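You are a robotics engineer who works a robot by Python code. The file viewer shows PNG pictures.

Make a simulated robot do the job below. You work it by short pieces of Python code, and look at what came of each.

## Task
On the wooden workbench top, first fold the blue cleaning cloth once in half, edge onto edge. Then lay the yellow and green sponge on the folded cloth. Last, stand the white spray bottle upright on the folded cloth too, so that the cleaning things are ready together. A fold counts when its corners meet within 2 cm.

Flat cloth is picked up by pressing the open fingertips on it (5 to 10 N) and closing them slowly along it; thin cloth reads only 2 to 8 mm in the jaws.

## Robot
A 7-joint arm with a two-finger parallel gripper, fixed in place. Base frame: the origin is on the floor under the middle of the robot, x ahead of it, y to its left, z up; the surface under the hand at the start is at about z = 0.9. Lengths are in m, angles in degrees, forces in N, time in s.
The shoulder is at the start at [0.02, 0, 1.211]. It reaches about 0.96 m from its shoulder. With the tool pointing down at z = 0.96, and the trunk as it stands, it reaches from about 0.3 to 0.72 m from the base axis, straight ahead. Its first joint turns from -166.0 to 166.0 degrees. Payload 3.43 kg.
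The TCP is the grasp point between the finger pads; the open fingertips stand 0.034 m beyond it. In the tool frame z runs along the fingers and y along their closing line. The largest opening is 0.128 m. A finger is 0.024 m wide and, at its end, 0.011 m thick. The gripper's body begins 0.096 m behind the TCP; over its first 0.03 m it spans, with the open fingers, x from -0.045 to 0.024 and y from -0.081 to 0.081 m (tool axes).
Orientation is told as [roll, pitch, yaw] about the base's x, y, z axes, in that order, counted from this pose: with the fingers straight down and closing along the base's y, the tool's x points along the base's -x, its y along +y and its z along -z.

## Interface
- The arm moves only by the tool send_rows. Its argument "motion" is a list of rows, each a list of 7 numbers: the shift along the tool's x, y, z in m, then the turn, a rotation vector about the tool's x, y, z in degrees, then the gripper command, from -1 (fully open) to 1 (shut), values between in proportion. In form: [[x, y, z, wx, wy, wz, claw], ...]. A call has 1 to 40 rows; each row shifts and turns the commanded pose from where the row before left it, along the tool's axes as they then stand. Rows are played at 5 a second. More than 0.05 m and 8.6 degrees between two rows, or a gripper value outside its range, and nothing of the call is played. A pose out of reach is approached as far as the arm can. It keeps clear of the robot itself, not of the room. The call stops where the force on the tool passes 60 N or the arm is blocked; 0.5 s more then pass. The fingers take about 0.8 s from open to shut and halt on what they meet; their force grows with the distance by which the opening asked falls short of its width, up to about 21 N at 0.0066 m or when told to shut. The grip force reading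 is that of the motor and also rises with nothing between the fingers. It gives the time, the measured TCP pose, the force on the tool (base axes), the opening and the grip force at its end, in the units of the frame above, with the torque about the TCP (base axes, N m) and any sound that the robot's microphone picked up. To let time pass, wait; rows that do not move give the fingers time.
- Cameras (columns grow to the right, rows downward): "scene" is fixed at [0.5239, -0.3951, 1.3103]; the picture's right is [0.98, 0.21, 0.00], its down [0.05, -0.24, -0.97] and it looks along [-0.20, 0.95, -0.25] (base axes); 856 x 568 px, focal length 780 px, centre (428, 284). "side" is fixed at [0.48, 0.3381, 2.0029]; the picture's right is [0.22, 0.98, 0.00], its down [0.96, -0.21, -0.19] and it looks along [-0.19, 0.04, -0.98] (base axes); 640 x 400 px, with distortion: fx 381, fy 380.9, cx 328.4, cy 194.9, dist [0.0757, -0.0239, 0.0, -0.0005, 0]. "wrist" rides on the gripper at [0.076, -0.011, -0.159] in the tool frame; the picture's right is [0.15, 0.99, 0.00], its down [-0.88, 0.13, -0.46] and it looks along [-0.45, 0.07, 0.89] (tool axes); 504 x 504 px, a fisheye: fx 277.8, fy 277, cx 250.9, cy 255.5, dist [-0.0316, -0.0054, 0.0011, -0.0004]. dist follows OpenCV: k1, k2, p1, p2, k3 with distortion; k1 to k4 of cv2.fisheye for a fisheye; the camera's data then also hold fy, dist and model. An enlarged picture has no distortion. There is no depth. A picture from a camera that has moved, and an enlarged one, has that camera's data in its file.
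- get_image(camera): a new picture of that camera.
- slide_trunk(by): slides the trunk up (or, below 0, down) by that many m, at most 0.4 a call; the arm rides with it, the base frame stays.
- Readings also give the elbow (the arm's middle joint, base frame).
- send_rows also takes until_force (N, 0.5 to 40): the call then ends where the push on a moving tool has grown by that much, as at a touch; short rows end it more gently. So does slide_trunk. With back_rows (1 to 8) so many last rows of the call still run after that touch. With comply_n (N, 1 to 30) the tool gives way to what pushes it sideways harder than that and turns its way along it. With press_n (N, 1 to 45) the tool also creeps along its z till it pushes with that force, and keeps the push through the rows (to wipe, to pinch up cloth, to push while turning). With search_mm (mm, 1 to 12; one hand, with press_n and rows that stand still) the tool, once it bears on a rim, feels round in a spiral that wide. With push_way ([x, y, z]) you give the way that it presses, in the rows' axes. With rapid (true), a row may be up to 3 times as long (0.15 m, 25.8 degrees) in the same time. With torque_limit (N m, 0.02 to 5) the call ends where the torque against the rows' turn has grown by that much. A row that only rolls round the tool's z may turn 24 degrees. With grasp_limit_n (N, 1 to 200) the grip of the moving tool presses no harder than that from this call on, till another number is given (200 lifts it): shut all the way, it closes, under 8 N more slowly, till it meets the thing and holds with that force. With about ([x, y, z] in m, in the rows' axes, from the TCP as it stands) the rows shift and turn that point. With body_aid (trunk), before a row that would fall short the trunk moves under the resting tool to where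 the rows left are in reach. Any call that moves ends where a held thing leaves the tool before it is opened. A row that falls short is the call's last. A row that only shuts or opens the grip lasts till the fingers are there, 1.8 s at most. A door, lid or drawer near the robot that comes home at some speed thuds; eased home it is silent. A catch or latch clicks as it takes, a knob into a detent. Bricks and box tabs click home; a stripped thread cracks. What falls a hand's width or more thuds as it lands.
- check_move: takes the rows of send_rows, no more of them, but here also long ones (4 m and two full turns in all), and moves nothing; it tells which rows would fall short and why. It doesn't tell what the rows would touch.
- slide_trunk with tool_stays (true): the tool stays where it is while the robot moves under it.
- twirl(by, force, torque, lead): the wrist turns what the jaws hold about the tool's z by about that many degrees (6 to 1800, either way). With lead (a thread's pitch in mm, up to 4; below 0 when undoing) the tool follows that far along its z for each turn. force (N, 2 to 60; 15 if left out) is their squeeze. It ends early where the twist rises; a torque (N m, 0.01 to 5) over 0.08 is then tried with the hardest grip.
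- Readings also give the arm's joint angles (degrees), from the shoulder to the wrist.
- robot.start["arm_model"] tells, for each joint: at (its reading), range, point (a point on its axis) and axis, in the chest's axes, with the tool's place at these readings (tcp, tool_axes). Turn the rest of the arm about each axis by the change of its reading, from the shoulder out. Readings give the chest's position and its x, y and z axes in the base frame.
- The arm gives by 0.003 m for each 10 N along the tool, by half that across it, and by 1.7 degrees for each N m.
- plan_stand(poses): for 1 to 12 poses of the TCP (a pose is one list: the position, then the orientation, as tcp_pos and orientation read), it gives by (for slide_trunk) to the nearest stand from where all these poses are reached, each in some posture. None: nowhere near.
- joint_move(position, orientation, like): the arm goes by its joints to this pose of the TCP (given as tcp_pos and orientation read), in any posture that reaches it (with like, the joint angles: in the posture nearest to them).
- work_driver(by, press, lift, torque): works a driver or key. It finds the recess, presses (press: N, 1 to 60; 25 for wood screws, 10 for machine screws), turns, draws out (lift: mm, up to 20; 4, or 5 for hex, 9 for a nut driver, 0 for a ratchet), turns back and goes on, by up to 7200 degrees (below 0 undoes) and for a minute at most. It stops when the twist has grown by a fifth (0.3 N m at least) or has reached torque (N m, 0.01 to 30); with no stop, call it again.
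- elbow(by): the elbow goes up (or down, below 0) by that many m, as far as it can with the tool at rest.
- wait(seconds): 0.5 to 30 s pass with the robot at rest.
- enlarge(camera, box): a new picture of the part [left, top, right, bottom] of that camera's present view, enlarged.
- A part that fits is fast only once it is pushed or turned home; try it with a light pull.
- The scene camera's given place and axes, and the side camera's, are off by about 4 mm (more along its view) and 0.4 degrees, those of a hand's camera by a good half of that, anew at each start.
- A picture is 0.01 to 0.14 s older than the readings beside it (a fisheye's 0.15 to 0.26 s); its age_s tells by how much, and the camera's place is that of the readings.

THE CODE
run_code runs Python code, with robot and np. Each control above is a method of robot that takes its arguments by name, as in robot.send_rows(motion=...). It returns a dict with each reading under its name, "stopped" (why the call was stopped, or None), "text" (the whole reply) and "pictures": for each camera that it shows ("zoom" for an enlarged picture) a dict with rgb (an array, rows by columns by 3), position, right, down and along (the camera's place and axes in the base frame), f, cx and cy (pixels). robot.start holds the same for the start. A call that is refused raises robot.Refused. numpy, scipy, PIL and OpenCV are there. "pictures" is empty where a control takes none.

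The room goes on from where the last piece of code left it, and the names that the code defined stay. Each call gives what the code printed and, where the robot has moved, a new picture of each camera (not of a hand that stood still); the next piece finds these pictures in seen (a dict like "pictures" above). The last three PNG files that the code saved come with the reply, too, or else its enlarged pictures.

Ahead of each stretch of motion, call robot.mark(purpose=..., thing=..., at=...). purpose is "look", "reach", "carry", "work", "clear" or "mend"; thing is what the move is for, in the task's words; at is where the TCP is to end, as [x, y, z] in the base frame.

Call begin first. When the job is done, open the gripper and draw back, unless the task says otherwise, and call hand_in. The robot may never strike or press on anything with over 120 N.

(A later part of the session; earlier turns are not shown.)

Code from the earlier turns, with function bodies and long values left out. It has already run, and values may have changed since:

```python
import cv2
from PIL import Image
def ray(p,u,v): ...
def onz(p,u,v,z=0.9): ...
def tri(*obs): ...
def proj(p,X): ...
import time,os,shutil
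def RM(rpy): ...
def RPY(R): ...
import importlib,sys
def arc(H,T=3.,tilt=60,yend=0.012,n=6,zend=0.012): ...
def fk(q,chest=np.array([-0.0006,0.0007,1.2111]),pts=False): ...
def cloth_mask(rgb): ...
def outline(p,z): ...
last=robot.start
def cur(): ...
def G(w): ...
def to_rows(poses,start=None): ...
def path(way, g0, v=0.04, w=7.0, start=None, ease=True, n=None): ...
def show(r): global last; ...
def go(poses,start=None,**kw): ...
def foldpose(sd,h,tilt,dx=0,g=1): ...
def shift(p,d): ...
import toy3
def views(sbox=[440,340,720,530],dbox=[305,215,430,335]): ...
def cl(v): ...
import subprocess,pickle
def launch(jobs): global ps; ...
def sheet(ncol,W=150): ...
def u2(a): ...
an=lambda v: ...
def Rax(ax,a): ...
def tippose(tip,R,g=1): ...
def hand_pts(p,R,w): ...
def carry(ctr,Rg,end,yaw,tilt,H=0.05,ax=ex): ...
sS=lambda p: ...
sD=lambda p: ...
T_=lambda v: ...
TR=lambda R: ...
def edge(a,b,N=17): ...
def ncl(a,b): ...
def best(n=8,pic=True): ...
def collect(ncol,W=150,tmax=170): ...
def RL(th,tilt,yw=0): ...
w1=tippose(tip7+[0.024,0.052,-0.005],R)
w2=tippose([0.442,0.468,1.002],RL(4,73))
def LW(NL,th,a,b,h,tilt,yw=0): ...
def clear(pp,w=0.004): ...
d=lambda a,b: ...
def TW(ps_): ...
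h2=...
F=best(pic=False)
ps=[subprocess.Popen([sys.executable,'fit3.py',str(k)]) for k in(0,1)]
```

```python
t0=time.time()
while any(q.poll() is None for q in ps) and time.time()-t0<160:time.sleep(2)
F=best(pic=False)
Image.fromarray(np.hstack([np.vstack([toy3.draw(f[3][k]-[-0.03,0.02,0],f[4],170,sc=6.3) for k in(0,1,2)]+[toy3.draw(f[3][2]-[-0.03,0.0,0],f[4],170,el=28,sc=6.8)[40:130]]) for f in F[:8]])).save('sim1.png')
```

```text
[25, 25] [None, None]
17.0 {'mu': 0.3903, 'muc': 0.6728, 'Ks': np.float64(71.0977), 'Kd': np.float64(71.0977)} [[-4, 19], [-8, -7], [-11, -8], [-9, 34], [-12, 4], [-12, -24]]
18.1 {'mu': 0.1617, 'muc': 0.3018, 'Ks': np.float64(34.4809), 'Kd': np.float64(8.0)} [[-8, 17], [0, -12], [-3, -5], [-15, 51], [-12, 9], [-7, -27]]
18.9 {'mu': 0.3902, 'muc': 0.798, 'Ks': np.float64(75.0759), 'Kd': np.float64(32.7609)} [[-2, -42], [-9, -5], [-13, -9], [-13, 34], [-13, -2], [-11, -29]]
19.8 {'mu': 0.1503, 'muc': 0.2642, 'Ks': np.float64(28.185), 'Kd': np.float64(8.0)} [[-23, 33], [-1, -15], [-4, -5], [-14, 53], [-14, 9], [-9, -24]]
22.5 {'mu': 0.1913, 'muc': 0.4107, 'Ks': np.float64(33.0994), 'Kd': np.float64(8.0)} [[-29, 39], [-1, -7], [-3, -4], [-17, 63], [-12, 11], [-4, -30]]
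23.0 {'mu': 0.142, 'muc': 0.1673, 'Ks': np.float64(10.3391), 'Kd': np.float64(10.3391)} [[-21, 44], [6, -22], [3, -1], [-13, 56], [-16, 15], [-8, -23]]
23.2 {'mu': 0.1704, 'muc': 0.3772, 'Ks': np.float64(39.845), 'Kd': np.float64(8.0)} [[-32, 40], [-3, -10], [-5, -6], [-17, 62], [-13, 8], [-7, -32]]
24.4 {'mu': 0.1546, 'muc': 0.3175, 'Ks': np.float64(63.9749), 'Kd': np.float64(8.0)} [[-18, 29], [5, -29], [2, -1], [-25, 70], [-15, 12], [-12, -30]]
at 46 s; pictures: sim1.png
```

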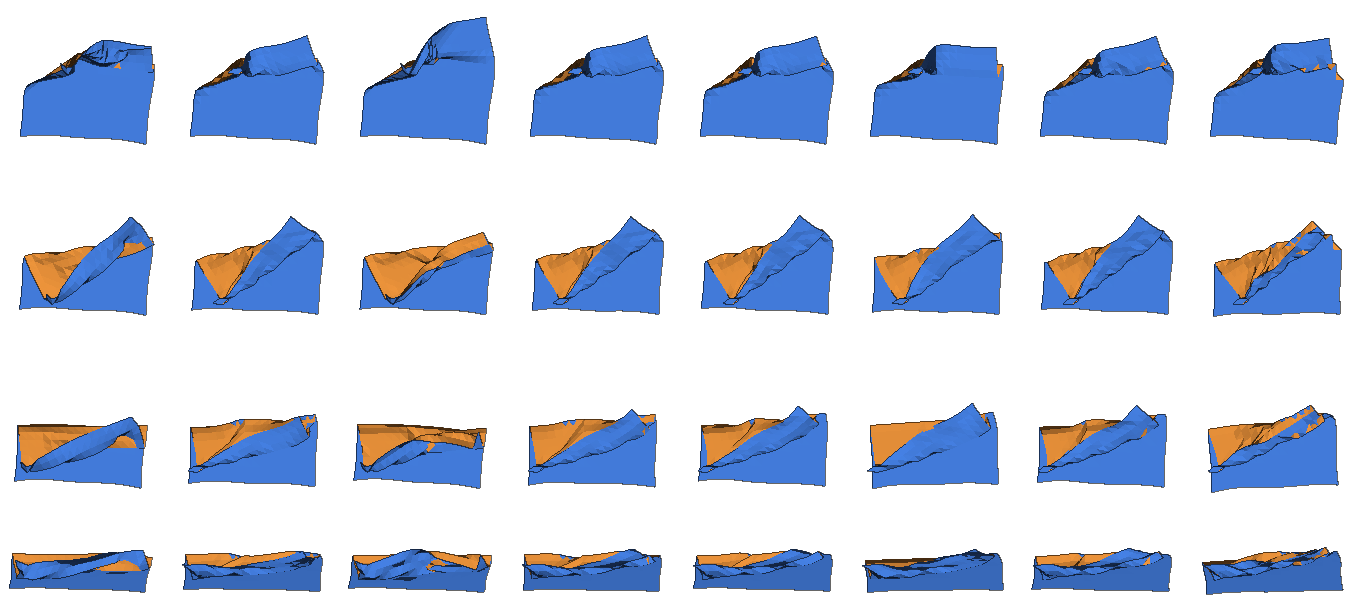

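```python
for q in ps:q.kill()
s6=open('toy5.py').read()
s6=s6.replace("fr=s.mu*s.fn;C=s.contacts(0.004)","fr=s.mu*s.fn;C=s.allc(0.004)").replace("if C:J,JT,J2,cn,l=C;cf=s.muc*s.ks*np.clip(s.th-l,0,0.001)","if C:J,JT,J2,cn,thr,u0,cf=C")
s6=s6.replace("((J@x)*cn).sum(1)-s.th","((J@x)*cn).sum(1)-thr").replace("u=J@(x-xo);","u=J@(x-xo)-u0;").replace("uu=J@(x-xo);","uu=J@(x-xo)-u0;")
s6=s6.replace("    def step(s,dt",r'''    box=None
    def allc(s,marg):
        C=s.contacts(marg);Js=[];N=[];TH=[];U=[];CF=[]
        if C:Js.append(C[0]);N.append(C[3]);TH.append(np.full(len(C[4]),s.th));U.append(0*C[3]);CF.append(s.muc*s.ks*np.clip(s.th-C[4],0,0.001))
        if s.box is not None:
            p0,p1,R,hs=s.box;P=s.x[s.SP].mean(1);L=(P-p0)@R;q=np.clip(L,-hs,hs);d=L-q;l=np.linalg.norm(d,axis=1);r=0.002
            ins=l<1e-9
            if ins.any():
                k=np.argmin(hs-abs(L[ins]),1);ii=np.where(ins)[0];sg=np.sign(L[ii,k]);q[ii,k]=sg*hs[k];d[ii,k]=sg;l[ii]=-(hs[k]-abs(L[ii,k]))
            m=np.where(l<r+marg)[0]
            if len(m):
                n=(d[m]/np.linalg.norm(d[m],axis=1)[:,None])@R.T;Q=q[m]@R.T+p1
                Js.append(sp.csr_matrix((np.full(2*len(m),.5),(np.repeat(np.arange(len(m)),2),s.SP[m].ravel())),shape=(len(m),s.n)))
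                N.append(n);TH.append((Q*n).sum(1)+r);U.append(np.tile(p1-p0,(len(m),1)));CF.append(1.0*s.ks*np.clip(r-l[m],0,0.004))
        if not Js:return None
        J=sp.vstack(Js).tocsr();return J,J.T.tocsr(),J.multiply(J).T.tocsr(),np.concatenate(N),np.concatenate(TH),np.concatenate(U),np.concatenate(CF)
    def sweep(s,pts,R,hs,v=0.06,snaps=None):
        # pts: the middle of the finger's end; the box stands on it along R's z
        hs=np.array(hs)-0.0012;cs=[np.array(p)+R@[0,0,hs[2]+0.0012] for p in pts]
        for a,b in zip(cs[:-1],cs[1:]):
            n=int(np.linalg.norm(b-a)/v/0.02)+1
            for k in range(n):s.box=(a+(b-a)*k/n,a+(b-a)*(k+1)/n,R,hs);s.step(0.02)
            if snaps is not None:snaps.append(s.x.copy())
        s.box=None
    def step(s,dt''',1)
s6+=r'''
def init_flap(kw):
    c=Cloth(**kw);N=c.N;h=c.h;I=c.I;X=c.x0.copy();x=X.copy()
    for i in range(N):
        f=i/(N-1);d=X[I[8,i]]*[1,1,0]
        for j in range(8,N):
            x[I[j,i]]=[X[I[j,i],0],2*d[1]-X[I[j,i],1]-0.010*f,0.003+(0.007 if j==8 else 0.003 if j==9 else 0)]
        x[I[8,i],1]=d[1]-0.006*f-0.001
    a=x[I[-1,0]].copy()+[0,0.004,0];b=x[I[12,-1]]+[0,-0.002,0];t=(b-a)*[1,1,0];t/=np.linalg.norm(t);n=np.array([t[1],-t[0],0])
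    top=I[9:].ravel();dd=(x[top]-a)@n;m=dd>0;x[top[m]]-=2*dd[m][:,None]*n;x[top[m],2]=0.013
    c.x=x;k=I[-1,0];A0=Rz(135);c0=X[k]-A0[:,0]*0.021;L=(X-c0)@A0;m=(np.linalg.norm(X-X[k],axis=1)<0.055)&(abs(L[:,0])<=0.0135)&(abs(L[:,1])<=0.025);m[k]=True
    pin=np.where(m)[0];L=L[pin];loc=L.copy();ins=abs(L[:,1])<0.014;loc[:,1]=np.where(ins,L[:,1]*.15,L[:,1]-np.sign(L[:,1])*0.012);loc[:,2]=np.where(ins,0.014-abs(L[:,1]),0)*.7
    c.pin=pin;c.loc=loc@A0.T;c.R=Rx(84)@Rz(-6);c.p=X[I[0,0]]+[0.014,0.023,0.024];xs=c.x[pin].copy()
    hold=np.r_[I[0],I[-1,-1],I[12,-1]];xh=c.x[hold].copy()
    for t in np.linspace(0,1,25)[1:]:c.step(0.02,np.r_[pin,hold],np.r_[xs+(c.p+c.loc@c.R.T-xs)*t,xh]);c.v*=.5
    c.settle(0.6);return c
'''
open('toy6.py','w').write(s6)
open('job.py','w').write(r'''
import sys
from toy6 import *
jobs=pickle.load(open('jobs.pk','rb'));w=int(sys.argv[1]);out={}
for j,(kw,code) in enumerate(jobs):
    if j%2!=w:continue
    c=init_flap(kw);sn=[c.x.copy()];log=[c.err()];p=c.p.copy();R=c.R.copy();I=c.I
    def mv(*way):c.move([(p+np.array(d)/1000,Q@R) for d,Q in way],v=0.06,w=35);c.settle(0.3);sn.append(c.x.copy());log.append(c.err())
    def rel():c.pin=None;c.settle(0.8,hold=False);sn.append(c.x.copy());log.append(c.err())
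    exec(code);out[j]=(log,[x-[0.02,-0.06,0] for x in sn],c.T)
pickle.dump(out,open('out%d.pk'%w,'wb'))
''')
KW=[dict(lg=lg,Ks=K,Kd=K,mu=mu,muc=mc,damp=2.,diag=1) for lg,K,mu,mc in [(.009,30,.25,.3),(.011,30,.25,.5),(.013,30,.25,.3),(.009,120,.3,.5),(.011,120,.3,.3),(.013,120,.3,.5),(.016,30,.3,.5),(.016,120,.3,.3)]]
launch([(kw,'rel()') for kw in KW]);o=collect(8,W=170)
```

```text
0 [[[1, 16], [-17, 53], [-17, 80]], [[-7, 26], [-15, 55], [-13, 77]]]
1 [[[2, 16], [-17, 55], [-19, 90]], [[0, 56], [-11, 65], [-10, 84]]]
2 [[[1, 16], [-14, 54], [-11, 66]], [[-5, 44], [-7, 59], [-7, 63]]]
3 [[[2, 15], [-20, 50], [-23, 87]], [[-1, 7], [-19, 51], [-22, 85]]]
4 [[[1, 15], [-19, 58], [-23, 96]], [[-5, 18], [-16, 57], [-19, 91]]]
5 [[[1, 16], [-18, 56], [-23, 92]], [[-7, 17], [-17, 55], [-21, 91]]]
6 [[[1, 16], [-15, 58], [-14, 84]], [[-5, 46], [-8, 63], [-7, 80]]]
7 [[[1, 15], [-18, 55], [-22, 90]], [[-6, -10], [-7, -30], [-7, -26]]]
at 46 s; pictures: sim1.png
```

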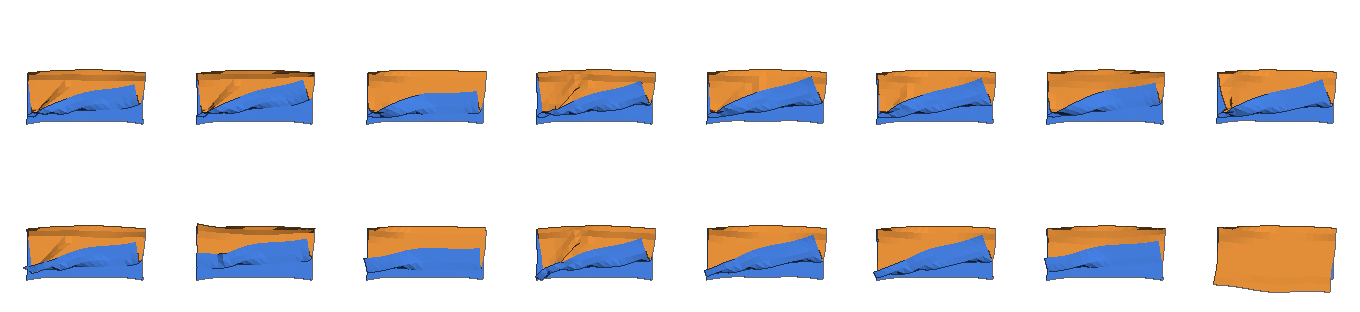

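```python
MS=["mv(([0,0,25],Rx(60)));mv(([0,-5,5],Rx(60)));rel()",
"mv(([0,-10,40],Rx(90)));mv(([0,-5,5],Rx(40)));rel()",
"mv(([0,-30,0],Rx(40)));mv(([0,0,0],Rx(40)));rel()",
"mv(([0,0,10],Rz(60)));mv(([0,0,0],Rz(60)));rel()",
"mv(([0,0,10],Rz(-50)@Rx(30)));mv(([0,0,0],Rx(30)));rel()",
"mv(([-25,0,0],Rx(30)));mv(([0,0,0],Rx(30)));rel()",
"mv(([45,0,5],Rx(0)));mv(([45,40,30],Rx(0)));rel()",
"mv(([40,-25,0],Rx(40)));mv(([0,-5,0],Rx(40)));rel()"]
launch([(KW[k],m) for m in MS for k in(1,4,5,7)]);o=collect(8,W=150,tmax=175)
```

```text
running
at 46 s; pictures: none, as the robot has not moved
```

```python
o=collect(16,W=100,tmax=175)
```

```text
0 [[[2, 16], [-17, 55], [-19, 90]], [[5, 7], [-18, 53], [-20, 84]], [[4, 2], [-18, 52], [-18, 82]], [[-6, 26], [-16, 53], [-16, 80]]]
1 [[[1, 15], [-19, 58], [-23, 96]], [[3, 5], [-23, 50], [-30, 92]], [[4, 0], [-21, 48], [-27, 89]], [[-6, -10], [-6, -30], [-100, 79]]]
2 [[[1, 16], [-18, 56], [-23, 92]], [[4, 5], [-20, 53], [-27, 91]], [[4, 0], [-23, 32], [-33, 85]], [[-10, -3], [-11, -28], [-88, 66]]]
3 [[[1, 15], [-18, 55], [-22, 90]], [[3, 4], [-15, 45], [-20, 73]], [[3, -1], [-15, 43], [-19, 74]], [[-11, -2], [-12, -27], [-12, -28]]]
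4 [[[2, 16], [-17, 55], [-19, 90]], [[9, 3], [-21, 37], [-26, 71]], [[8, 9], [-21, 34], [-23, 69]], [[-3, -2], [-21, 28], [-26, 70]]]
5 [[[1, 15], [-19, 58], [-23, 96]], [[11, 5], [-24, 47], [-35, 90]], [[11, 11], [-23, 41], [-31, 85]], [[0, 22], [-16, 55], [-15, 67]]]
6 [[[1, 16], [-18, 56], [-23, 92]], [[11, 6], [-19, 50], [-31, 90]], [[10, 11], [-23, 48], [-29, 89]], [[11, -20], [-22, 41], [-32, 88]]]
7 [[[1, 15], [-18, 55], [-22, 90]], [[8, 6], [-8, 31], [-17, 64]], [[8, 12], [-15, 54], [-16, 68]], [[-9, -4], [-9, -29], [-9, -28]]]
8 [[[2, 16], [-17, 55], [-19, 90]], [[4, -14], [-20, 37], [-28, 85]], [[4, 14], [-17, 42], [-23, 82]], [[-7, 8], [-18, 40], [-22, 81]]]
9 [[[1, 15], [-19, 58], [-23, 96]], [[2, -9], [-25, 39], [-35, 83]], [[2, 20], [-22, 51], [-22, 71]], [[-8, 25], [-19, 55], [-18, 67]]]
10 [[[1, 16], [-18, 56], [-23, 92]], [[2, -7], [-24, 43], [-36, 88]], [[6, 7], [-12, 51], [-12, 70]], [[2, 44], [-9, 55], [-9, 69]]]
11 [[[1, 15], [-18, 55], [-22, 90]], [[1, -9], [-19, 35], [-27, 71]], [[1, 12], [-16, 53], [-16, 69]], [[-8, 62], [-12, 63], [-11, 64]]]
12 [[[2, 16], [-17, 55], [-19, 90]], [[18, 10], [-17, 60], [-16, 84]], [[18, 10], [-17, 59], [-15, 82]], [[-4, -3], [-18, 40], [-22, 84]]]
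13 [[[1, 15], [-19, 58], [-23, 96]], [[17, 7], [-22, 56], [-25, 91]], [[18, 7], [-20, 55], [-22, 88]], [[-7, 23], [-17, 56], [-19, 87]]]
14 [[[1, 16], [-18, 56], [-23, 92]], [[18, 8], [-20, 57], [-23, 91]], [[18, 8], [-19, 57], [-22, 90]], [[-10, 21], [-19, 55], [-22, 89]]]
15 [[[1, 15], [-18, 55], [-22, 90]], [[18, 9], [-14, 54], [-15, 68]], [[18, 8], [-15, 53], [-14, 69]], [[-6, 57], [-9, 61], [-9, 64]]]
16 [[[2, 16], [-17, 55], [-19, 90]], [[-3, 27], [-19, 53], [-20, 85]], [[5, 10], [-16, 54], [-16, 81]], [[-6, -2], [-6, -23], [-72, 58]]]
17 [[[1, 15], [-19, 58], [-23, 96]], [[-5, 24], [-21, 46], [-24, 80]], [[3, 8], [-17, 48], [-18, 73]], [[7, 56], [-9, 60], [-9, 65]]]
18 [[[1, 16], [-18, 56], [-23, 92]], [[-3, 30], [-21, 52], [-27, 90]], [[3, 15], [-17, 57], [-22, 90]], [[-7, 22], [-16, 57], [-21, 90]]]
19 [[[1, 15], [-18, 55], [-22, 90]], [[-3, 28], [-16, 47], [-18, 70]], [[4, 9], [-14, 49], [-14, 69]], [[-11, -2], [-12, -27], [-11, -28]]]
20 [[[2, 16], [-17, 55], [-19, 90]], [[-11, 11], [-24, 48], [-23, 71]], [[13, 11], [-22, 46], [-20, 69]], [[-15, 17], [-21, 47], [-20, 69]]]
21 [[[1, 15], [-19, 58], [-23, 96]], [[-5, 9], [-24, 57], [-27, 96]], [[18, 9], [-13, 46], [-15, 82]], [[18, 60], [-11, 46], [-11, 75]]]
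22 [[[1, 16], [-18, 56], [-23, 92]], [[-2, 4], [-19, 53], [-22, 93]], [[19, 6], [-15, 46], [-19, 88]], [[21, 61], [-11, 48], [-10, 75]]]
23 [[[1, 15], [-18, 55], [-22, 90]], [[-5, 6], [-21, 52], [-24, 90]], [[15, 5], [-7, 47], [-6, 75]], [[1, 42], [-3, 58], [-1, 72]]]
24 [[[2, 16], [-17, 55], [-19, 90]], [[43, 20], [-14, 55], [-14, 89]], [[43, 60], [-7, 71], [-6, 84]], [[38, 83], [-7, 70], [-6, 84]]]
25 [[[1, 15], [-19, 58], [-23, 96]], [[43, 17], [-6, 56], [-6, 78]], [[42, 56], [-6, 58], [-6, 77]], [[32, 67], [-9, 53], [-9, 77]]]
26 [[[1, 16], [-18, 56], [-23, 92]], [[42, 19], [-7, 56], [-7, 75]], [[41, 59], [-7, 58], [-6, 75]], [[10, 13], [-9, 53], [-10, 76]]]
27 [[[1, 15], [-18, 55], [-22, 90]], [[42, 14], [-12, 28], [-19, 72]], [[42, 51], [-15, 45], [-14, 34]], [[-2, 74], [-14, 40], [-13, 34]]]
28 [[[2, 16], [-17, 55], [-19, 90]], [[36, -10], [-17, 50], [-18, 89]], [[-1, 7], [-18, 47], [-21, 84]], [[-3, 30], [-17, 47], [-19, 83]]]
29 [[[1, 15], [-19, 58], [-23, 96]], [[33, -11], [-1, 52], [-14, 104]], [[-5, 8], [-23, 46], [-26, 75]], [[-9, 29], [-20, 47], [-21, 73]]]
30 [[[1, 16], [-18, 56], [-23, 92]], [[17, -1], [-12, 48], [-21, 86]], [[-7, 10], [-23, 46], [-26, 72]], [[-14, 19], [-21, 45], [-23, 71]]]
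31 [[[1, 15], [-18, 55], [-22, 90]], [[38, -16], [3, -26], [3, -17]], [[-1, 3], [-17, -24], [-17, -29]], [[-7, 6], [-13, -27], [-13, -28]]]
at 46 s; pictures: sim1.png
```

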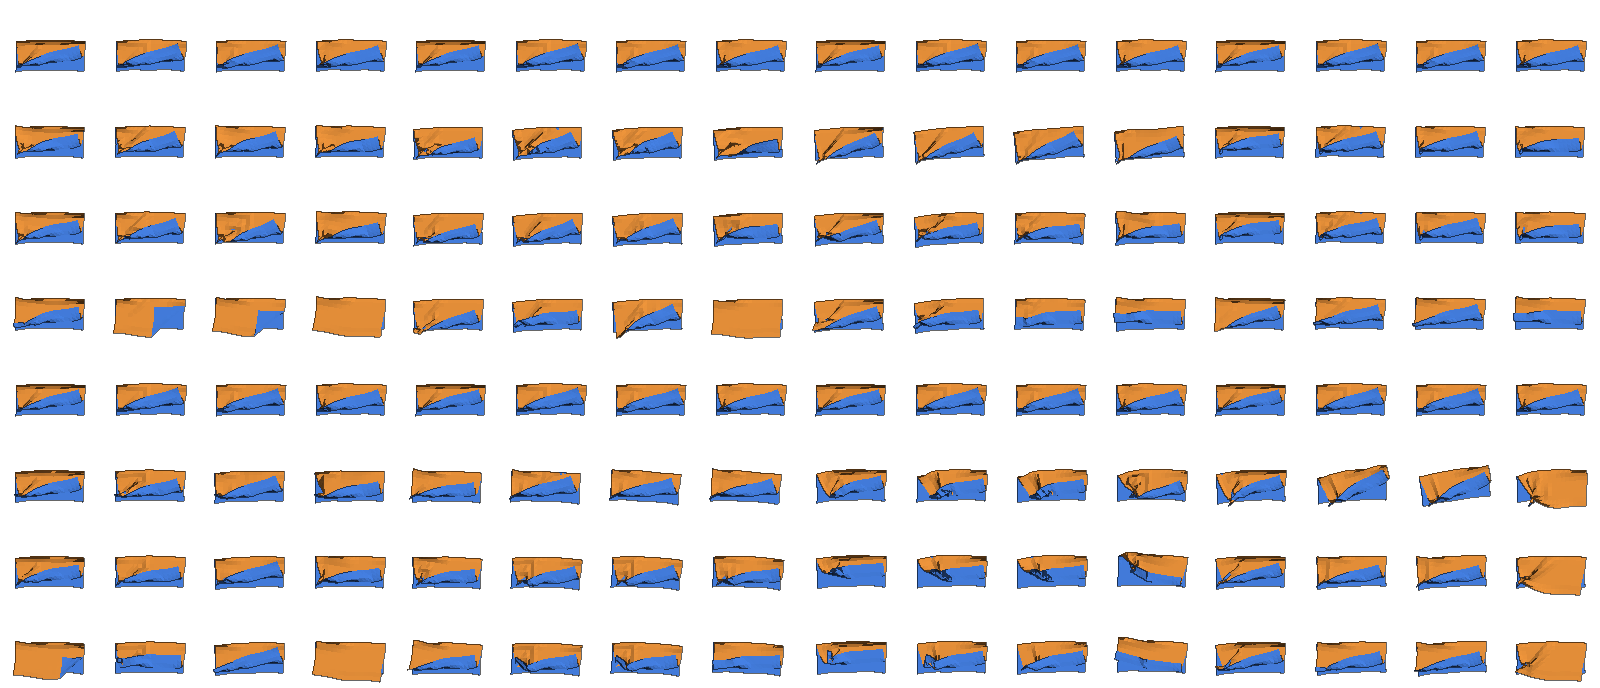

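```python
SW='''
mv(([0,-3,8],Rx(35)));rel()
def edgept(u):
    i=int(round(u*16));return c.x[I[-1,i]].copy()
e=edgept(%f);n0=c.x[I[0,0]];n1=c.x[I[0,-1]];z=%f
a=np.array([e[0]-0.004,e[1]+0.016,z]);b=np.array([e[0]+%f,n1[1]-0.03,z])
c.sweep([a+[0,0,0.025],a,(a+b)/2+[0,0,%f],b+[0,0,%f]],np.eye(3),[0.012,0.009,0.03],snaps=sn);sn.pop(2);sn.pop(0);rel()
'''
JJ=[(.55,.004,.03,0,0),(.55,.004,.08,0,0),(.75,.004,.03,0,0),(.75,.004,.03,.003,.006),(.35,.004,.13,0,0),(.65,.006,.05,0,0)]
launch([(KW[k],SW%a) for a in JJ for k in(0,1,4,5)]);o=collect(12,W=125,tmax=175)
```

```text
0 [[[1, 16], [-17, 53], [-17, 80]], [[2, 4], [-18, 49], [-18, 76]], [[-8, -4], [-9, -28], [-75, 52]], [[-9, -5], [-10, -29], [-75, 51]]]
1 [[[2, 16], [-17, 55], [-19, 90]], [[3, 5], [-17, 54], [-18, 87]], [[-4, 25], [-15, 55], [-16, 85]], [[-2, 25], [-7, 34], [-5, 48]]]
2 [[[1, 15], [-19, 58], [-23, 96]], [[2, 4], [-22, 53], [-26, 92]], [[-5, 20], [-20, 49], [-25, 89]], [[-1, 18], [-4, -13], [-86, 67]]]
3 [[[1, 16], [-18, 56], [-23, 92]], [[3, 5], [-19, 53], [-24, 91]], [[-6, -9], [-12, -20], [-63, 80]], [[-7, -8], [-7, -30], [-87, 66]]]
4 [[[1, 16], [-17, 53], [-17, 80]], [[2, 4], [-18, 49], [-18, 76]], [[-8, -4], [-9, -28], [-75, 52]], [[-9, -5], [-10, -29], [-75, 51]]]
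5 [[[2, 16], [-17, 55], [-19, 90]], [[3, 5], [-17, 54], [-18, 87]], [[-4, 25], [-15, 55], [-16, 85]], [[-2, 25], [-7, 35], [-5, 48]]]
6 [[[1, 15], [-19, 58], [-23, 96]], [[2, 4], [-22, 53], [-26, 92]], [[-5, 20], [-20, 49], [-25, 89]], [[1, 14], [-7, 21], [-71, 55]]]
7 [[[1, 16], [-18, 56], [-23, 92]], [[3, 5], [-19, 53], [-24, 91]], [[-6, -9], [-12, -20], [-63, 80]], [[-7, -8], [-7, -29], [-87, 66]]]
8 [[[1, 16], [-17, 53], [-17, 80]], [[2, 4], [-18, 49], [-18, 76]], [[-8, -4], [-9, -28], [-75, 52]], [[-9, -5], [-10, -29], [-75, 51]]]
9 [[[2, 16], [-17, 55], [-19, 90]], [[3, 5], [-17, 54], [-18, 87]], [[-4, 25], [-15, 55], [-16, 85]], [[-5, 52], [-7, 66], [-6, 78]]]
10 [[[1, 15], [-19, 58], [-23, 96]], [[2, 4], [-22, 53], [-26, 92]], [[-5, 20], [-20, 49], [-25, 89]], [[-3, 50], [-7, 58], [-7, 68]]]
11 [[[1, 16], [-18, 56], [-23, 92]], [[3, 5], [-19, 53], [-24, 91]], [[-6, -9], [-12, -20], [-63, 80]], [[-7, -8], [-7, -29], [-87, 66]]]
12 [[[1, 16], [-17, 53], [-17, 80]], [[2, 4], [-18, 49], [-18, 76]], [[-8, -4], [-9, -28], [-75, 52]], [[-9, -5], [-10, -29], [-75, 51]]]
13 [[[2, 16], [-17, 55], [-19, 90]], [[3, 5], [-17, 54], [-18, 87]], [[-4, 25], [-15, 55], [-16, 85]], [[-5, 52], [-7, 66], [-6, 78]]]
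14 [[[1, 15], [-19, 58], [-23, 96]], [[2, 4], [-22, 53], [-26, 92]], [[-5, 20], [-20, 49], [-25, 89]], [[-3, 49], [-8, 57], [-8, 68]]]
15 [[[1, 16], [-18, 56], [-23, 92]], [[3, 5], [-19, 53], [-24, 91]], [[-6, -9], [-12, -20], [-63, 80]], [[-7, -8], [-7, -29], [-87, 66]]]
16 [[[1, 16], [-17, 53], [-17, 80]], [[2, 4], [-18, 49], [-18, 76]], [[-8, -4], [-9, -28], [-75, 52]], [[-9, -5], [-9, -29], [-75, 51]]]
17 [[[2, 16], [-17, 55], [-19, 90]], [[3, 5], [-17, 54], [-18, 87]], [[-4, 25], [-15, 55], [-16, 85]], [[-1, 25], [-7, 34], [-5, 48]]]
18 [[[1, 15], [-19, 58], [-23, 96]], [[2, 4], [-22, 53], [-26, 92]], [[-5, 20], [-20, 49], [-25, 89]], [[-2, -14], [-1, -31], [-72, 53]]]
19 [[[1, 16], [-18, 56], [-23, 92]], [[3, 5], [-19, 53], [-24, 91]], [[-6, -9], [-12, -20], [-63, 80]], [[-7, -8], [-7, -29], [-87, 66]]]
20 [[[1, 16], [-17, 53], [-17, 80]], [[2, 4], [-18, 49], [-18, 76]], [[-8, -4], [-9, -28], [-75, 52]], [[-9, -5], [-10, -29], [-75, 51]]]
21 [[[2, 16], [-17, 55], [-19, 90]], [[3, 5], [-17, 54], [-18, 87]], [[-4, 25], [-15, 55], [-16, 85]], [[-5, 53], [-7, 66], [-6, 78]]]
22 [[[1, 15], [-19, 58], [-23, 96]], [[2, 4], [-22, 53], [-26, 92]], [[-5, 20], [-20, 49], [-25, 89]], [[-3, -14], [-2, -31], [-72, 53]]]
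23 [[[1, 16], [-18, 56], [-23, 92]], [[3, 5], [-19, 53], [-24, 91]], [[-6, -9], [-12, -20], [-63, 80]], [[-7, -8], [-7, -29], [-87, 66]]]
at 46 s; pictures: sim1.png
```

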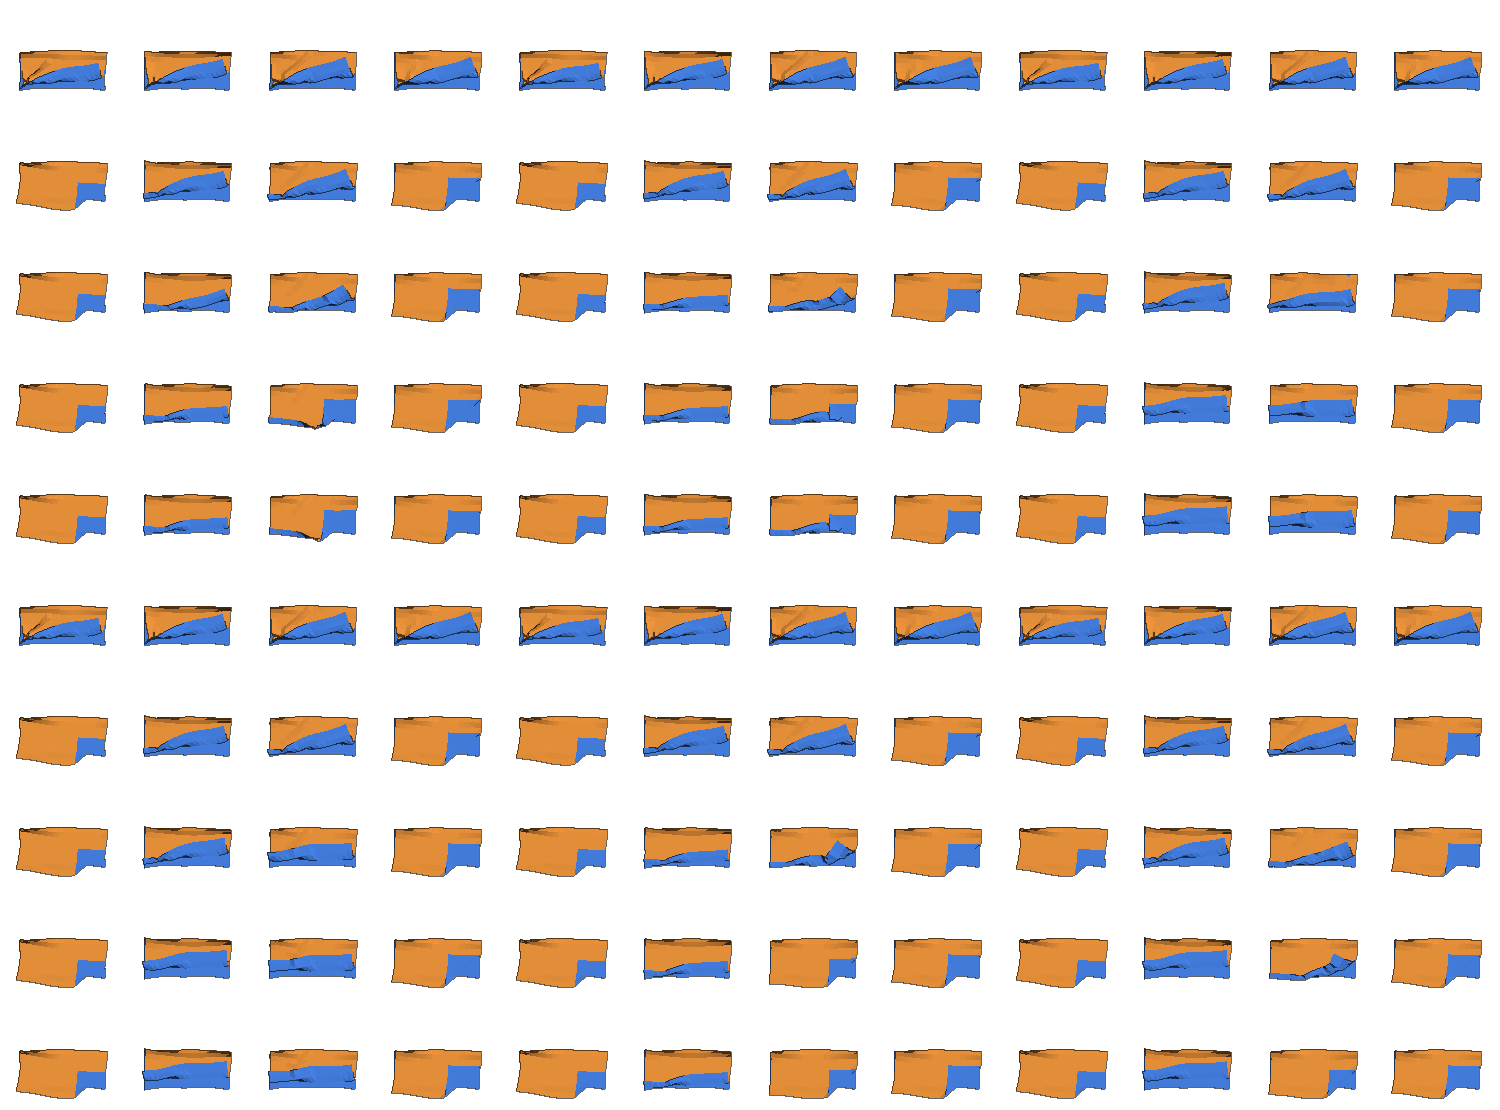

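```python
Ry_="Rot.from_euler('y',%d,degrees=True).as_matrix()"
MS=["mv(([0,0,30],Rx(31)));rel()",
"mv(([0,-12,28],Rx(31)));rel()",
"mv(([0,0,20],Rx(31)@"+Ry_%40+"));rel()",
"mv(([0,0,20],Rx(31)@"+Ry_%-45+"));rel()",
"mv(([0,0,10],Rx(16)@Rz(25)));rel()",
"mv(([20,-10,30],Rx(31)));rel()"]
launch([(KW[k],m) for m in MS for k in(0,1,4,5,6,7)]);o=collect(12,W=125,tmax=175)
```

```text
0 [[[1, 16], [-17, 53], [-17, 80]], [[3, 8], [-20, 49], [-20, 69]], [[-4, 39], [-16, 53], [-14, 66]]]
1 [[[2, 16], [-17, 55], [-19, 90]], [[5, 11], [-18, 52], [-19, 73]], [[-4, 50], [-14, 55], [-13, 68]]]
2 [[[1, 15], [-19, 58], [-23, 96]], [[4, 11], [-23, 50], [-31, 91]], [[-5, 21], [-22, 33], [-32, 84]]]
3 [[[1, 16], [-18, 56], [-23, 92]], [[5, 12], [-20, 52], [-28, 91]], [[-9, -6], [-9, -29], [-89, 64]]]
4 [[[1, 16], [-15, 58], [-14, 84]], [[3, 9], [-14, 50], [-16, 66]], [[-10, 44], [-13, 57], [-12, 63]]]
5 [[[1, 15], [-18, 55], [-22, 90]], [[4, 11], [-18, 52], [-27, 87]], [[-10, -4], [-10, -28], [-10, -28]]]
6 [[[1, 16], [-17, 53], [-17, 80]], [[4, 2], [-22, 44], [-23, 70]], [[-9, 15], [-20, 42], [-21, 69]]]
7 [[[2, 16], [-17, 55], [-19, 90]], [[6, 0], [-19, 46], [-21, 74]], [[-6, 11], [-14, 52], [-14, 69]]]
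8 [[[1, 15], [-19, 58], [-23, 96]], [[5, 9], [-25, 47], [-34, 89]], [[-5, 18], [-22, 30], [-36, 83]]]
9 [[[1, 16], [-18, 56], [-23, 92]], [[6, 8], [-21, 49], [-32, 90]], [[-6, -10], [-5, -31], [-91, 60]]]
10 [[[1, 16], [-15, 58], [-14, 84]], [[5, 0], [-15, 47], [-18, 66]], [[-8, 41], [-11, 58], [-11, 63]]]
11 [[[1, 15], [-18, 55], [-22, 90]], [[6, 7], [-13, 46], [-18, 67]], [[-6, 50], [-12, 58], [-11, 65]]]
12 [[[1, 16], [-17, 53], [-17, 80]], [[18, 7], [-16, 57], [-15, 64]], [[-7, 54], [-11, 60], [-11, 63]]]
13 [[[2, 16], [-17, 55], [-19, 90]], [[21, 9], [-15, 62], [-15, 80]], [[-8, 51], [-12, 64], [-11, 76]]]
14 [[[1, 15], [-19, 58], [-23, 96]], [[21, 6], [-22, 60], [-25, 92]], [[-3, 51], [-18, 56], [-21, 88]]]
15 [[[1, 16], [-18, 56], [-23, 92]], [[21, 7], [-21, 60], [-23, 91]], [[-12, 30], [-19, 60], [-21, 89]]]
16 [[[1, 16], [-15, 58], [-14, 84]], [[18, 6], [-15, 56], [-14, 64]], [[-9, 51], [-11, 60], [-11, 63]]]
17 [[[1, 15], [-18, 55], [-22, 90]], [[20, 7], [-20, 62], [-23, 89]], [[-12, 0], [-13, -27], [-13, -28]]]
18 [[[1, 16], [-17, 53], [-17, 80]], [[-6, 17], [-22, 46], [-22, 70]], [[-6, 40], [-19, 44], [-19, 69]]]
19 [[[2, 16], [-17, 55], [-19, 90]], [[-4, 18], [-20, 52], [-21, 81]], [[15, -17], [-19, 42], [-22, 80]]]
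20 [[[1, 15], [-19, 58], [-23, 96]], [[-7, 32], [-32, 60], [-47, 112]], [[-6, 9], [-30, 62], [-41, 109]]]
21 [[[1, 16], [-18, 56], [-23, 92]], [[-3, 25], [-22, 53], [-30, 92]], [[1, -9], [-5, -31], [-90, 61]]]
22 [[[1, 16], [-15, 58], [-14, 84]], [[-5, 16], [-17, 49], [-17, 67]], [[-7, 40], [-10, 58], [-10, 63]]]
23 [[[1, 15], [-18, 55], [-22, 90]], [[-2, 21], [-21, 50], [-28, 86]], [[-9, -5], [-9, -29], [-9, -27]]]
24 [[[1, 16], [-17, 53], [-17, 80]], [[7, 7], [-18, 54], [-16, 75]], [[-3, -2], [-20, 30], [-24, 72]]]
25 [[[2, 16], [-17, 55], [-19, 90]], [[8, 8], [-17, 58], [-17, 87]], [[-3, 25], [-14, 59], [-13, 84]]]
26 [[[1, 15], [-19, 58], [-23, 96]], [[7, 6], [-21, 53], [-26, 92]], [[-5, 21], [-20, 48], [-25, 87]]]
27 [[[1, 16], [-18, 56], [-23, 92]], [[8, 6], [-19, 55], [-23, 91]], [[-9, 12], [-19, 51], [-23, 89]]]
28 [[[1, 16], [-15, 58], [-14, 84]], [[7, 7], [-14, 55], [-13, 69]], [[-7, 49], [-8, 60], [-8, 64]]]
29 [[[1, 15], [-18, 55], [-22, 90]], [[7, 5], [-14, 52], [-15, 70]], [[-6, 54], [-9, 60], [-8, 64]]]
30 [[[1, 16], [-17, 53], [-17, 80]], [[20, 1], [-14, 48], [-15, 77]], [[0, 19], [-13, 49], [-12, 74]]]
31 [[[2, 16], [-17, 55], [-19, 90]], [[21, 2], [-15, 56], [-17, 88]], [[14, -16], [-15, 37], [-23, 88]]]
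32 [[[1, 15], [-19, 58], [-23, 96]], [[20, 1], [-8, 51], [-11, 72]], [[-1, 42], [-9, 55], [-9, 71]]]
33 [[[1, 16], [-18, 56], [-23, 92]], [[20, 1], [-7, 51], [-10, 71]], [[-1, 41], [-9, 55], [-9, 71]]]
34 [[[1, 16], [-15, 58], [-14, 84]], [[21, -1], [-8, 53], [-10, 80]], [[1, 34], [-7, 55], [-8, 78]]]
35 [[[1, 15], [-18, 55], [-22, 90]], [[20, 2], [-5, 50], [-9, 74]], [[-1, 39], [-7, 56], [-7, 72]]]
at 46 s; pictures: sim1.png
```

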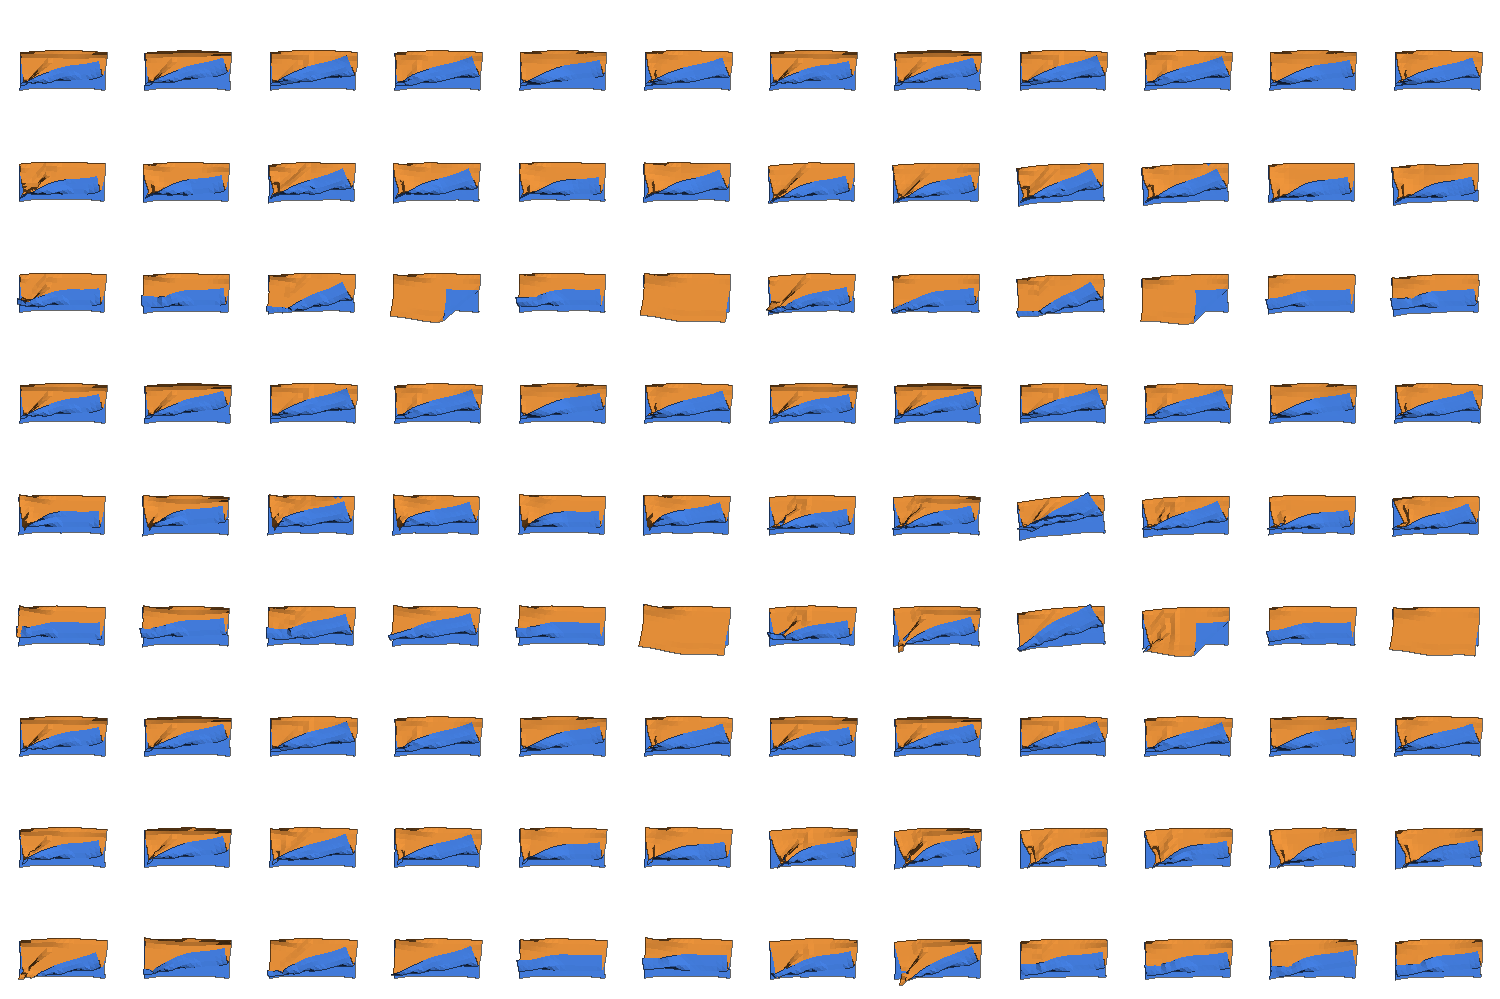

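```python
def hand_dense(p,R,w):
    P=[]
    for sy in(-1,1):
        for sx in(-.012,.012):
            for z in np.linspace(-.096,.034,40):P.append([sx,sy*(w/2+(.011 if z>0 else .02)),z])
        for sx in(-.045,.024):
            for z in np.linspace(-.16,-.096,6):P.append([sx,sy*.085,z])
    return p+np.array(P)@R.T
def clear(pp,w=0.004):
    m=9
    for a,b,_ in pp:
        H=hand_dense(a,b,w);d=np.where(H[:,1]>0.295,H[:,2]-0.9,np.hypot(0.295-H[:,1],np.maximum(H[:,2]-0.9,0)));m=min(m,d.min())
    return round(float(m),4)
p,R=cur();tip=p+R@[0,0,.034]
e=tippose(tip+[0,0.003,0.031],Rax([1,0,0],24)@Rax([0,1,0],-15)@R)
pp=path([tippose(tip+[0,0.002,0.017],Rax([1,0,0],9)@Rax([0,1,0],-6)@R),e],1,v=0.01,w=5)
chk=robot.check_move(motion=to_rows(pp))['text'];print(clear(pp),clear([e],0.014),chk)
if clear(pp)>0.007 and 'every row' in chk:
    robot.mark(purpose='work',thing='blue cleaning cloth',at=[float(v) for v in e[0]])
    r=go(pp)
    a2,a3=views([400,380,680,530],[300,210,410,325])
```

```text
0.0085 0.0056 every row is in reach
{'stopped': None, 'clock': 48.0, 'tcp_pos': [0.3769, 0.3258, 0.9457], 'orientation': [112.5, 34.4, 12.5], 'force': [0.5, -0.2, 0.2], 'torque': [-0.02, 0.0, 0.05], 'width': 0.0018, 'grip_force': 16.3, 'joint angles': [46.6, 118.1, 55.4, 102.2, 28.8, 44.6, -31.0], 'elbow': [0.2524, -0.2045, 1.0224], 'chest position': [-0.0005, -0.0006, 1.2108]}
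at 48 s; pictures: scene, wrist, side, 123_zoom.png, 124_zoom.png
```

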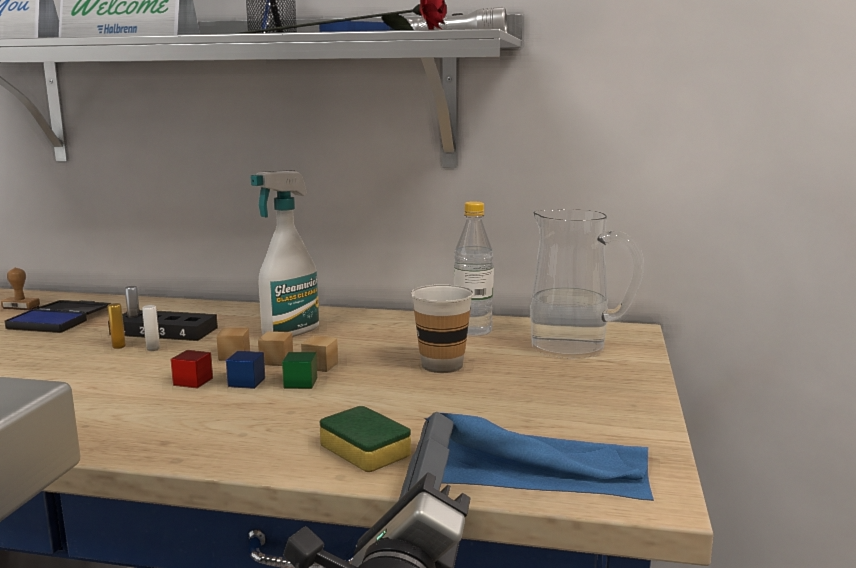

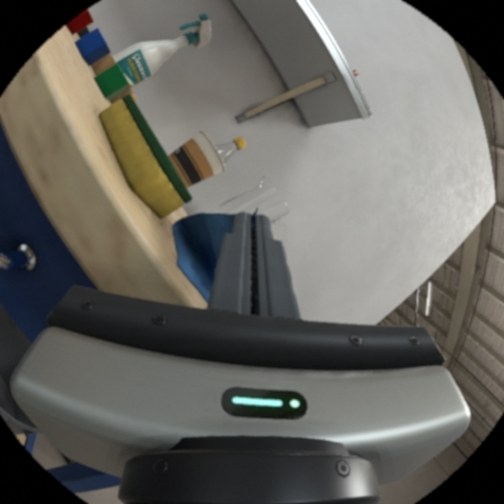

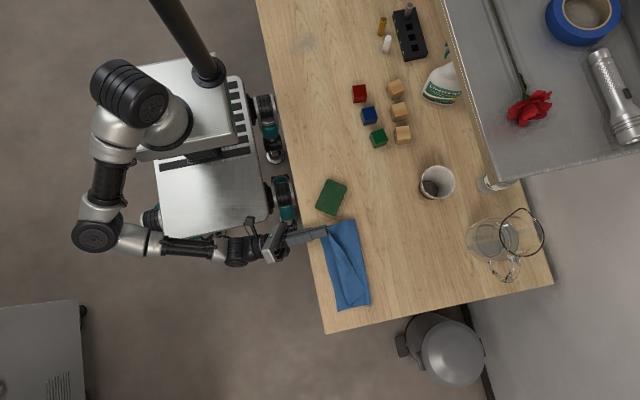

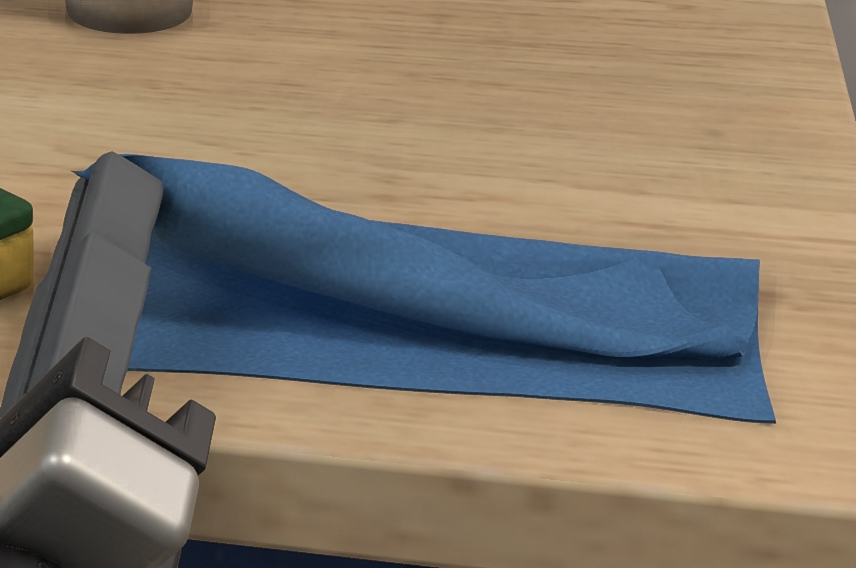

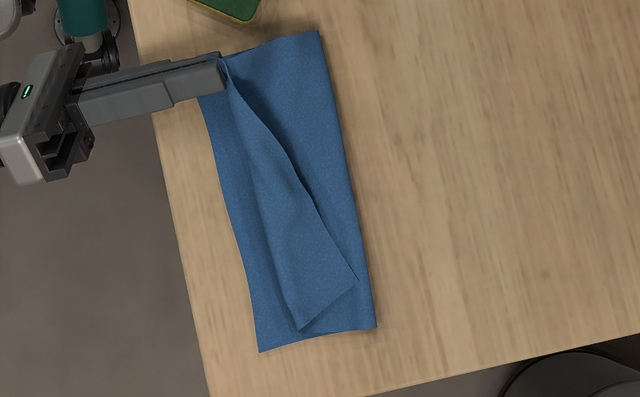

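```python
p,R=cur();g14=G(0.014)
e=(p+[0,-0.055,0.008],Rax([1,0,0],-8)@R,G(0.02))
robot.mark(purpose='clear',thing='blue cleaning cloth',at=[float(v) for v in e[0]])
pp=[(p+[0,0,0.001],R,G(0.008)),(p+[0,-0.004,0.002],R,G(0.010)),(p+[0,-0.014,0.002],R,G(0.012)),(p+[0,-0.028,0.003],Rax([1,0,0],-2)@R,g14),(p+[0,-0.044,0.005],Rax([1,0,0],-5)@R,G(0.018)),e,e]
print(clear(pp,0.014))
r=go(pp)
a2,a3=views([400,380,680,530],[300,210,410,325])
```

```text
0.0059
{'stopped': None, 'clock': 50.2, 'tcp_pos': [0.3778, 0.2714, 0.9555], 'orientation': [102.9, 35.8, 6.9], 'force': [0.5, 0.0, -0.3], 'torque': [-0.01, -0.02, 0.0], 'width': 0.0197, 'grip_force': 0.0, 'joint angles': [49.3, 102.6, 48.9, 110.1, 38.7, 44.6, -35.3], 'elbow': [0.2661, -0.2458, 1.1087], 'chest position': [-0.0005, -0.0006, 1.2104]}
at 50 s; pictures: scene, wrist, side, 127_zoom.png, 128_zoom.png
```

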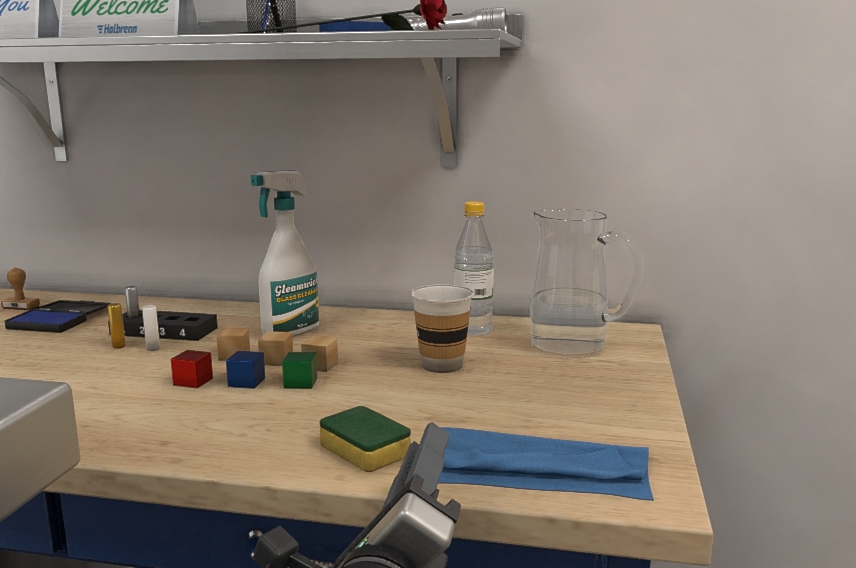

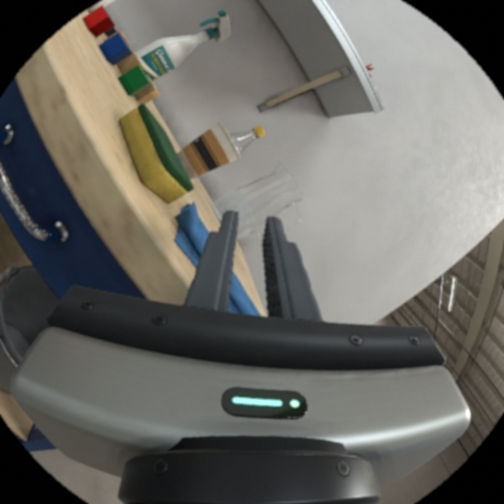

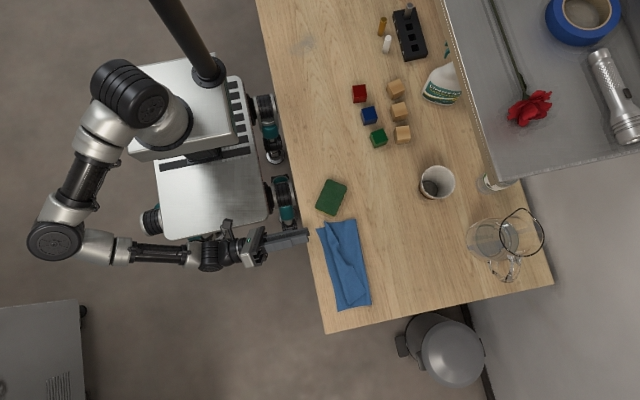

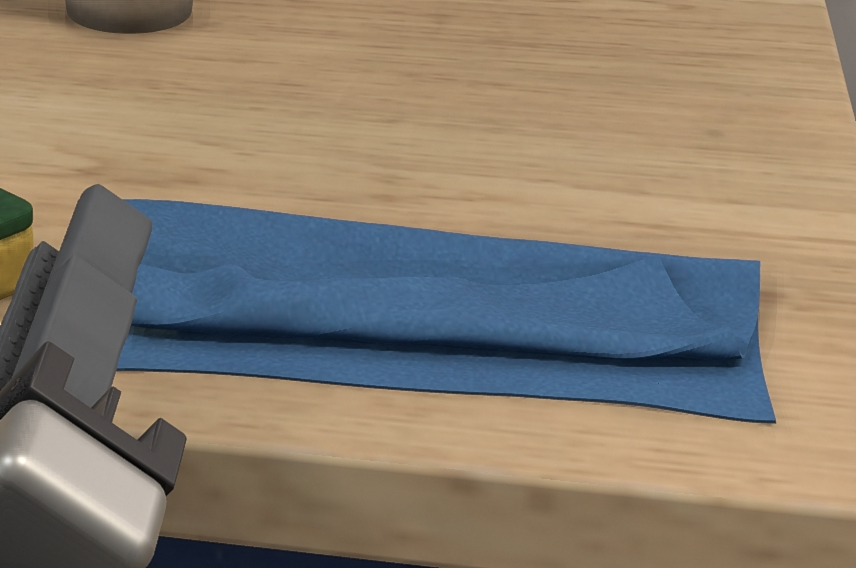

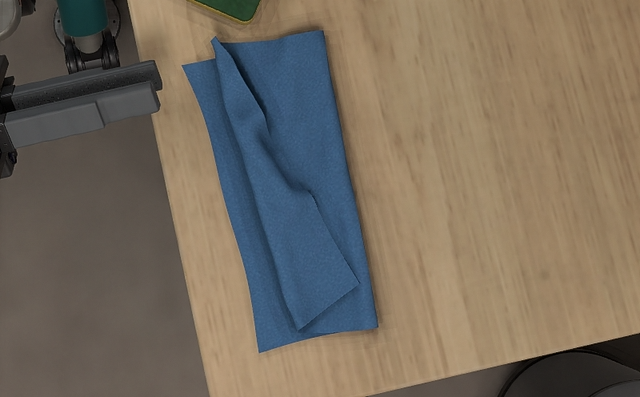

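```python
S11,D11,W11=seen['scene'],seen['side'],seen['wrist'];A2,A3=a2,a3
b1=robot.enlarge(camera='side',box=[308,212,378,268])['pictures']['zoom']
b2=robot.enlarge(camera='scene',box=[435,415,560,500])['pictures']['zoom']
b3=robot.enlarge(camera='wrist',box=[160,185,290,325])['pictures']['zoom']
b4=robot.enlarge(camera='side',box=[318,258,388,314])['pictures']['zoom']
b5=robot.enlarge(camera='scene',box=[540,425,665,508])['pictures']['zoom']
def ortho(p,x0=0.32,x1=0.64,y0=0.29,y1=0.49,z=0.906,s=0.0003,grid=True):
    xs=np.arange(x0,x1,s);ys=np.arange(y1,y0,-s);X,Y=np.meshgrid(xs,ys);uv=proj(p,np.c_[X.ravel(),Y.ravel(),np.full(X.size,z)]).reshape(*X.shape,2).astype(np.float32)
    im=cv2.remap(np.ascontiguousarray(p['rgb']),uv[...,0],uv[...,1],cv2.INTER_CUBIC);im=np.clip(im*1.5,0,255).astype(np.uint8)
    for x in np.arange(np.ceil(x0*50)/50,x1,0.02):
        u=int((x-x0)/s);cv2.putText(im,'%.2f'%x,(u-14,12),0,.4,(0,0,0))
        for y in np.arange(np.ceil(y0*50)/50,y1,0.02):cv2.circle(im,(u,int((y1-y)/s)),1,(255,0,0),-1)
    for y in np.arange(np.ceil(y0*50)/50,y1,0.02):cv2.putText(im,'%.2f'%y,(0,int((y1-y)/s)+4),0,.4,(0,0,0))
    return im
Image.fromarray(ortho(sD(a3))).save('top.png');Image.fromarray(np.hstack([b3['rgb'],b1['rgb'][:,:504].repeat(1,0)[:397].tolist()+[[[0,0,0]]*504]*107]).astype(np.uint8)).save('w.png');Image.fromarray(np.vstack([b2['rgb'],b5['rgb']])).save('s.png')
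```

```text
at 50 s; pictures: top.png, w.png, s.png
```

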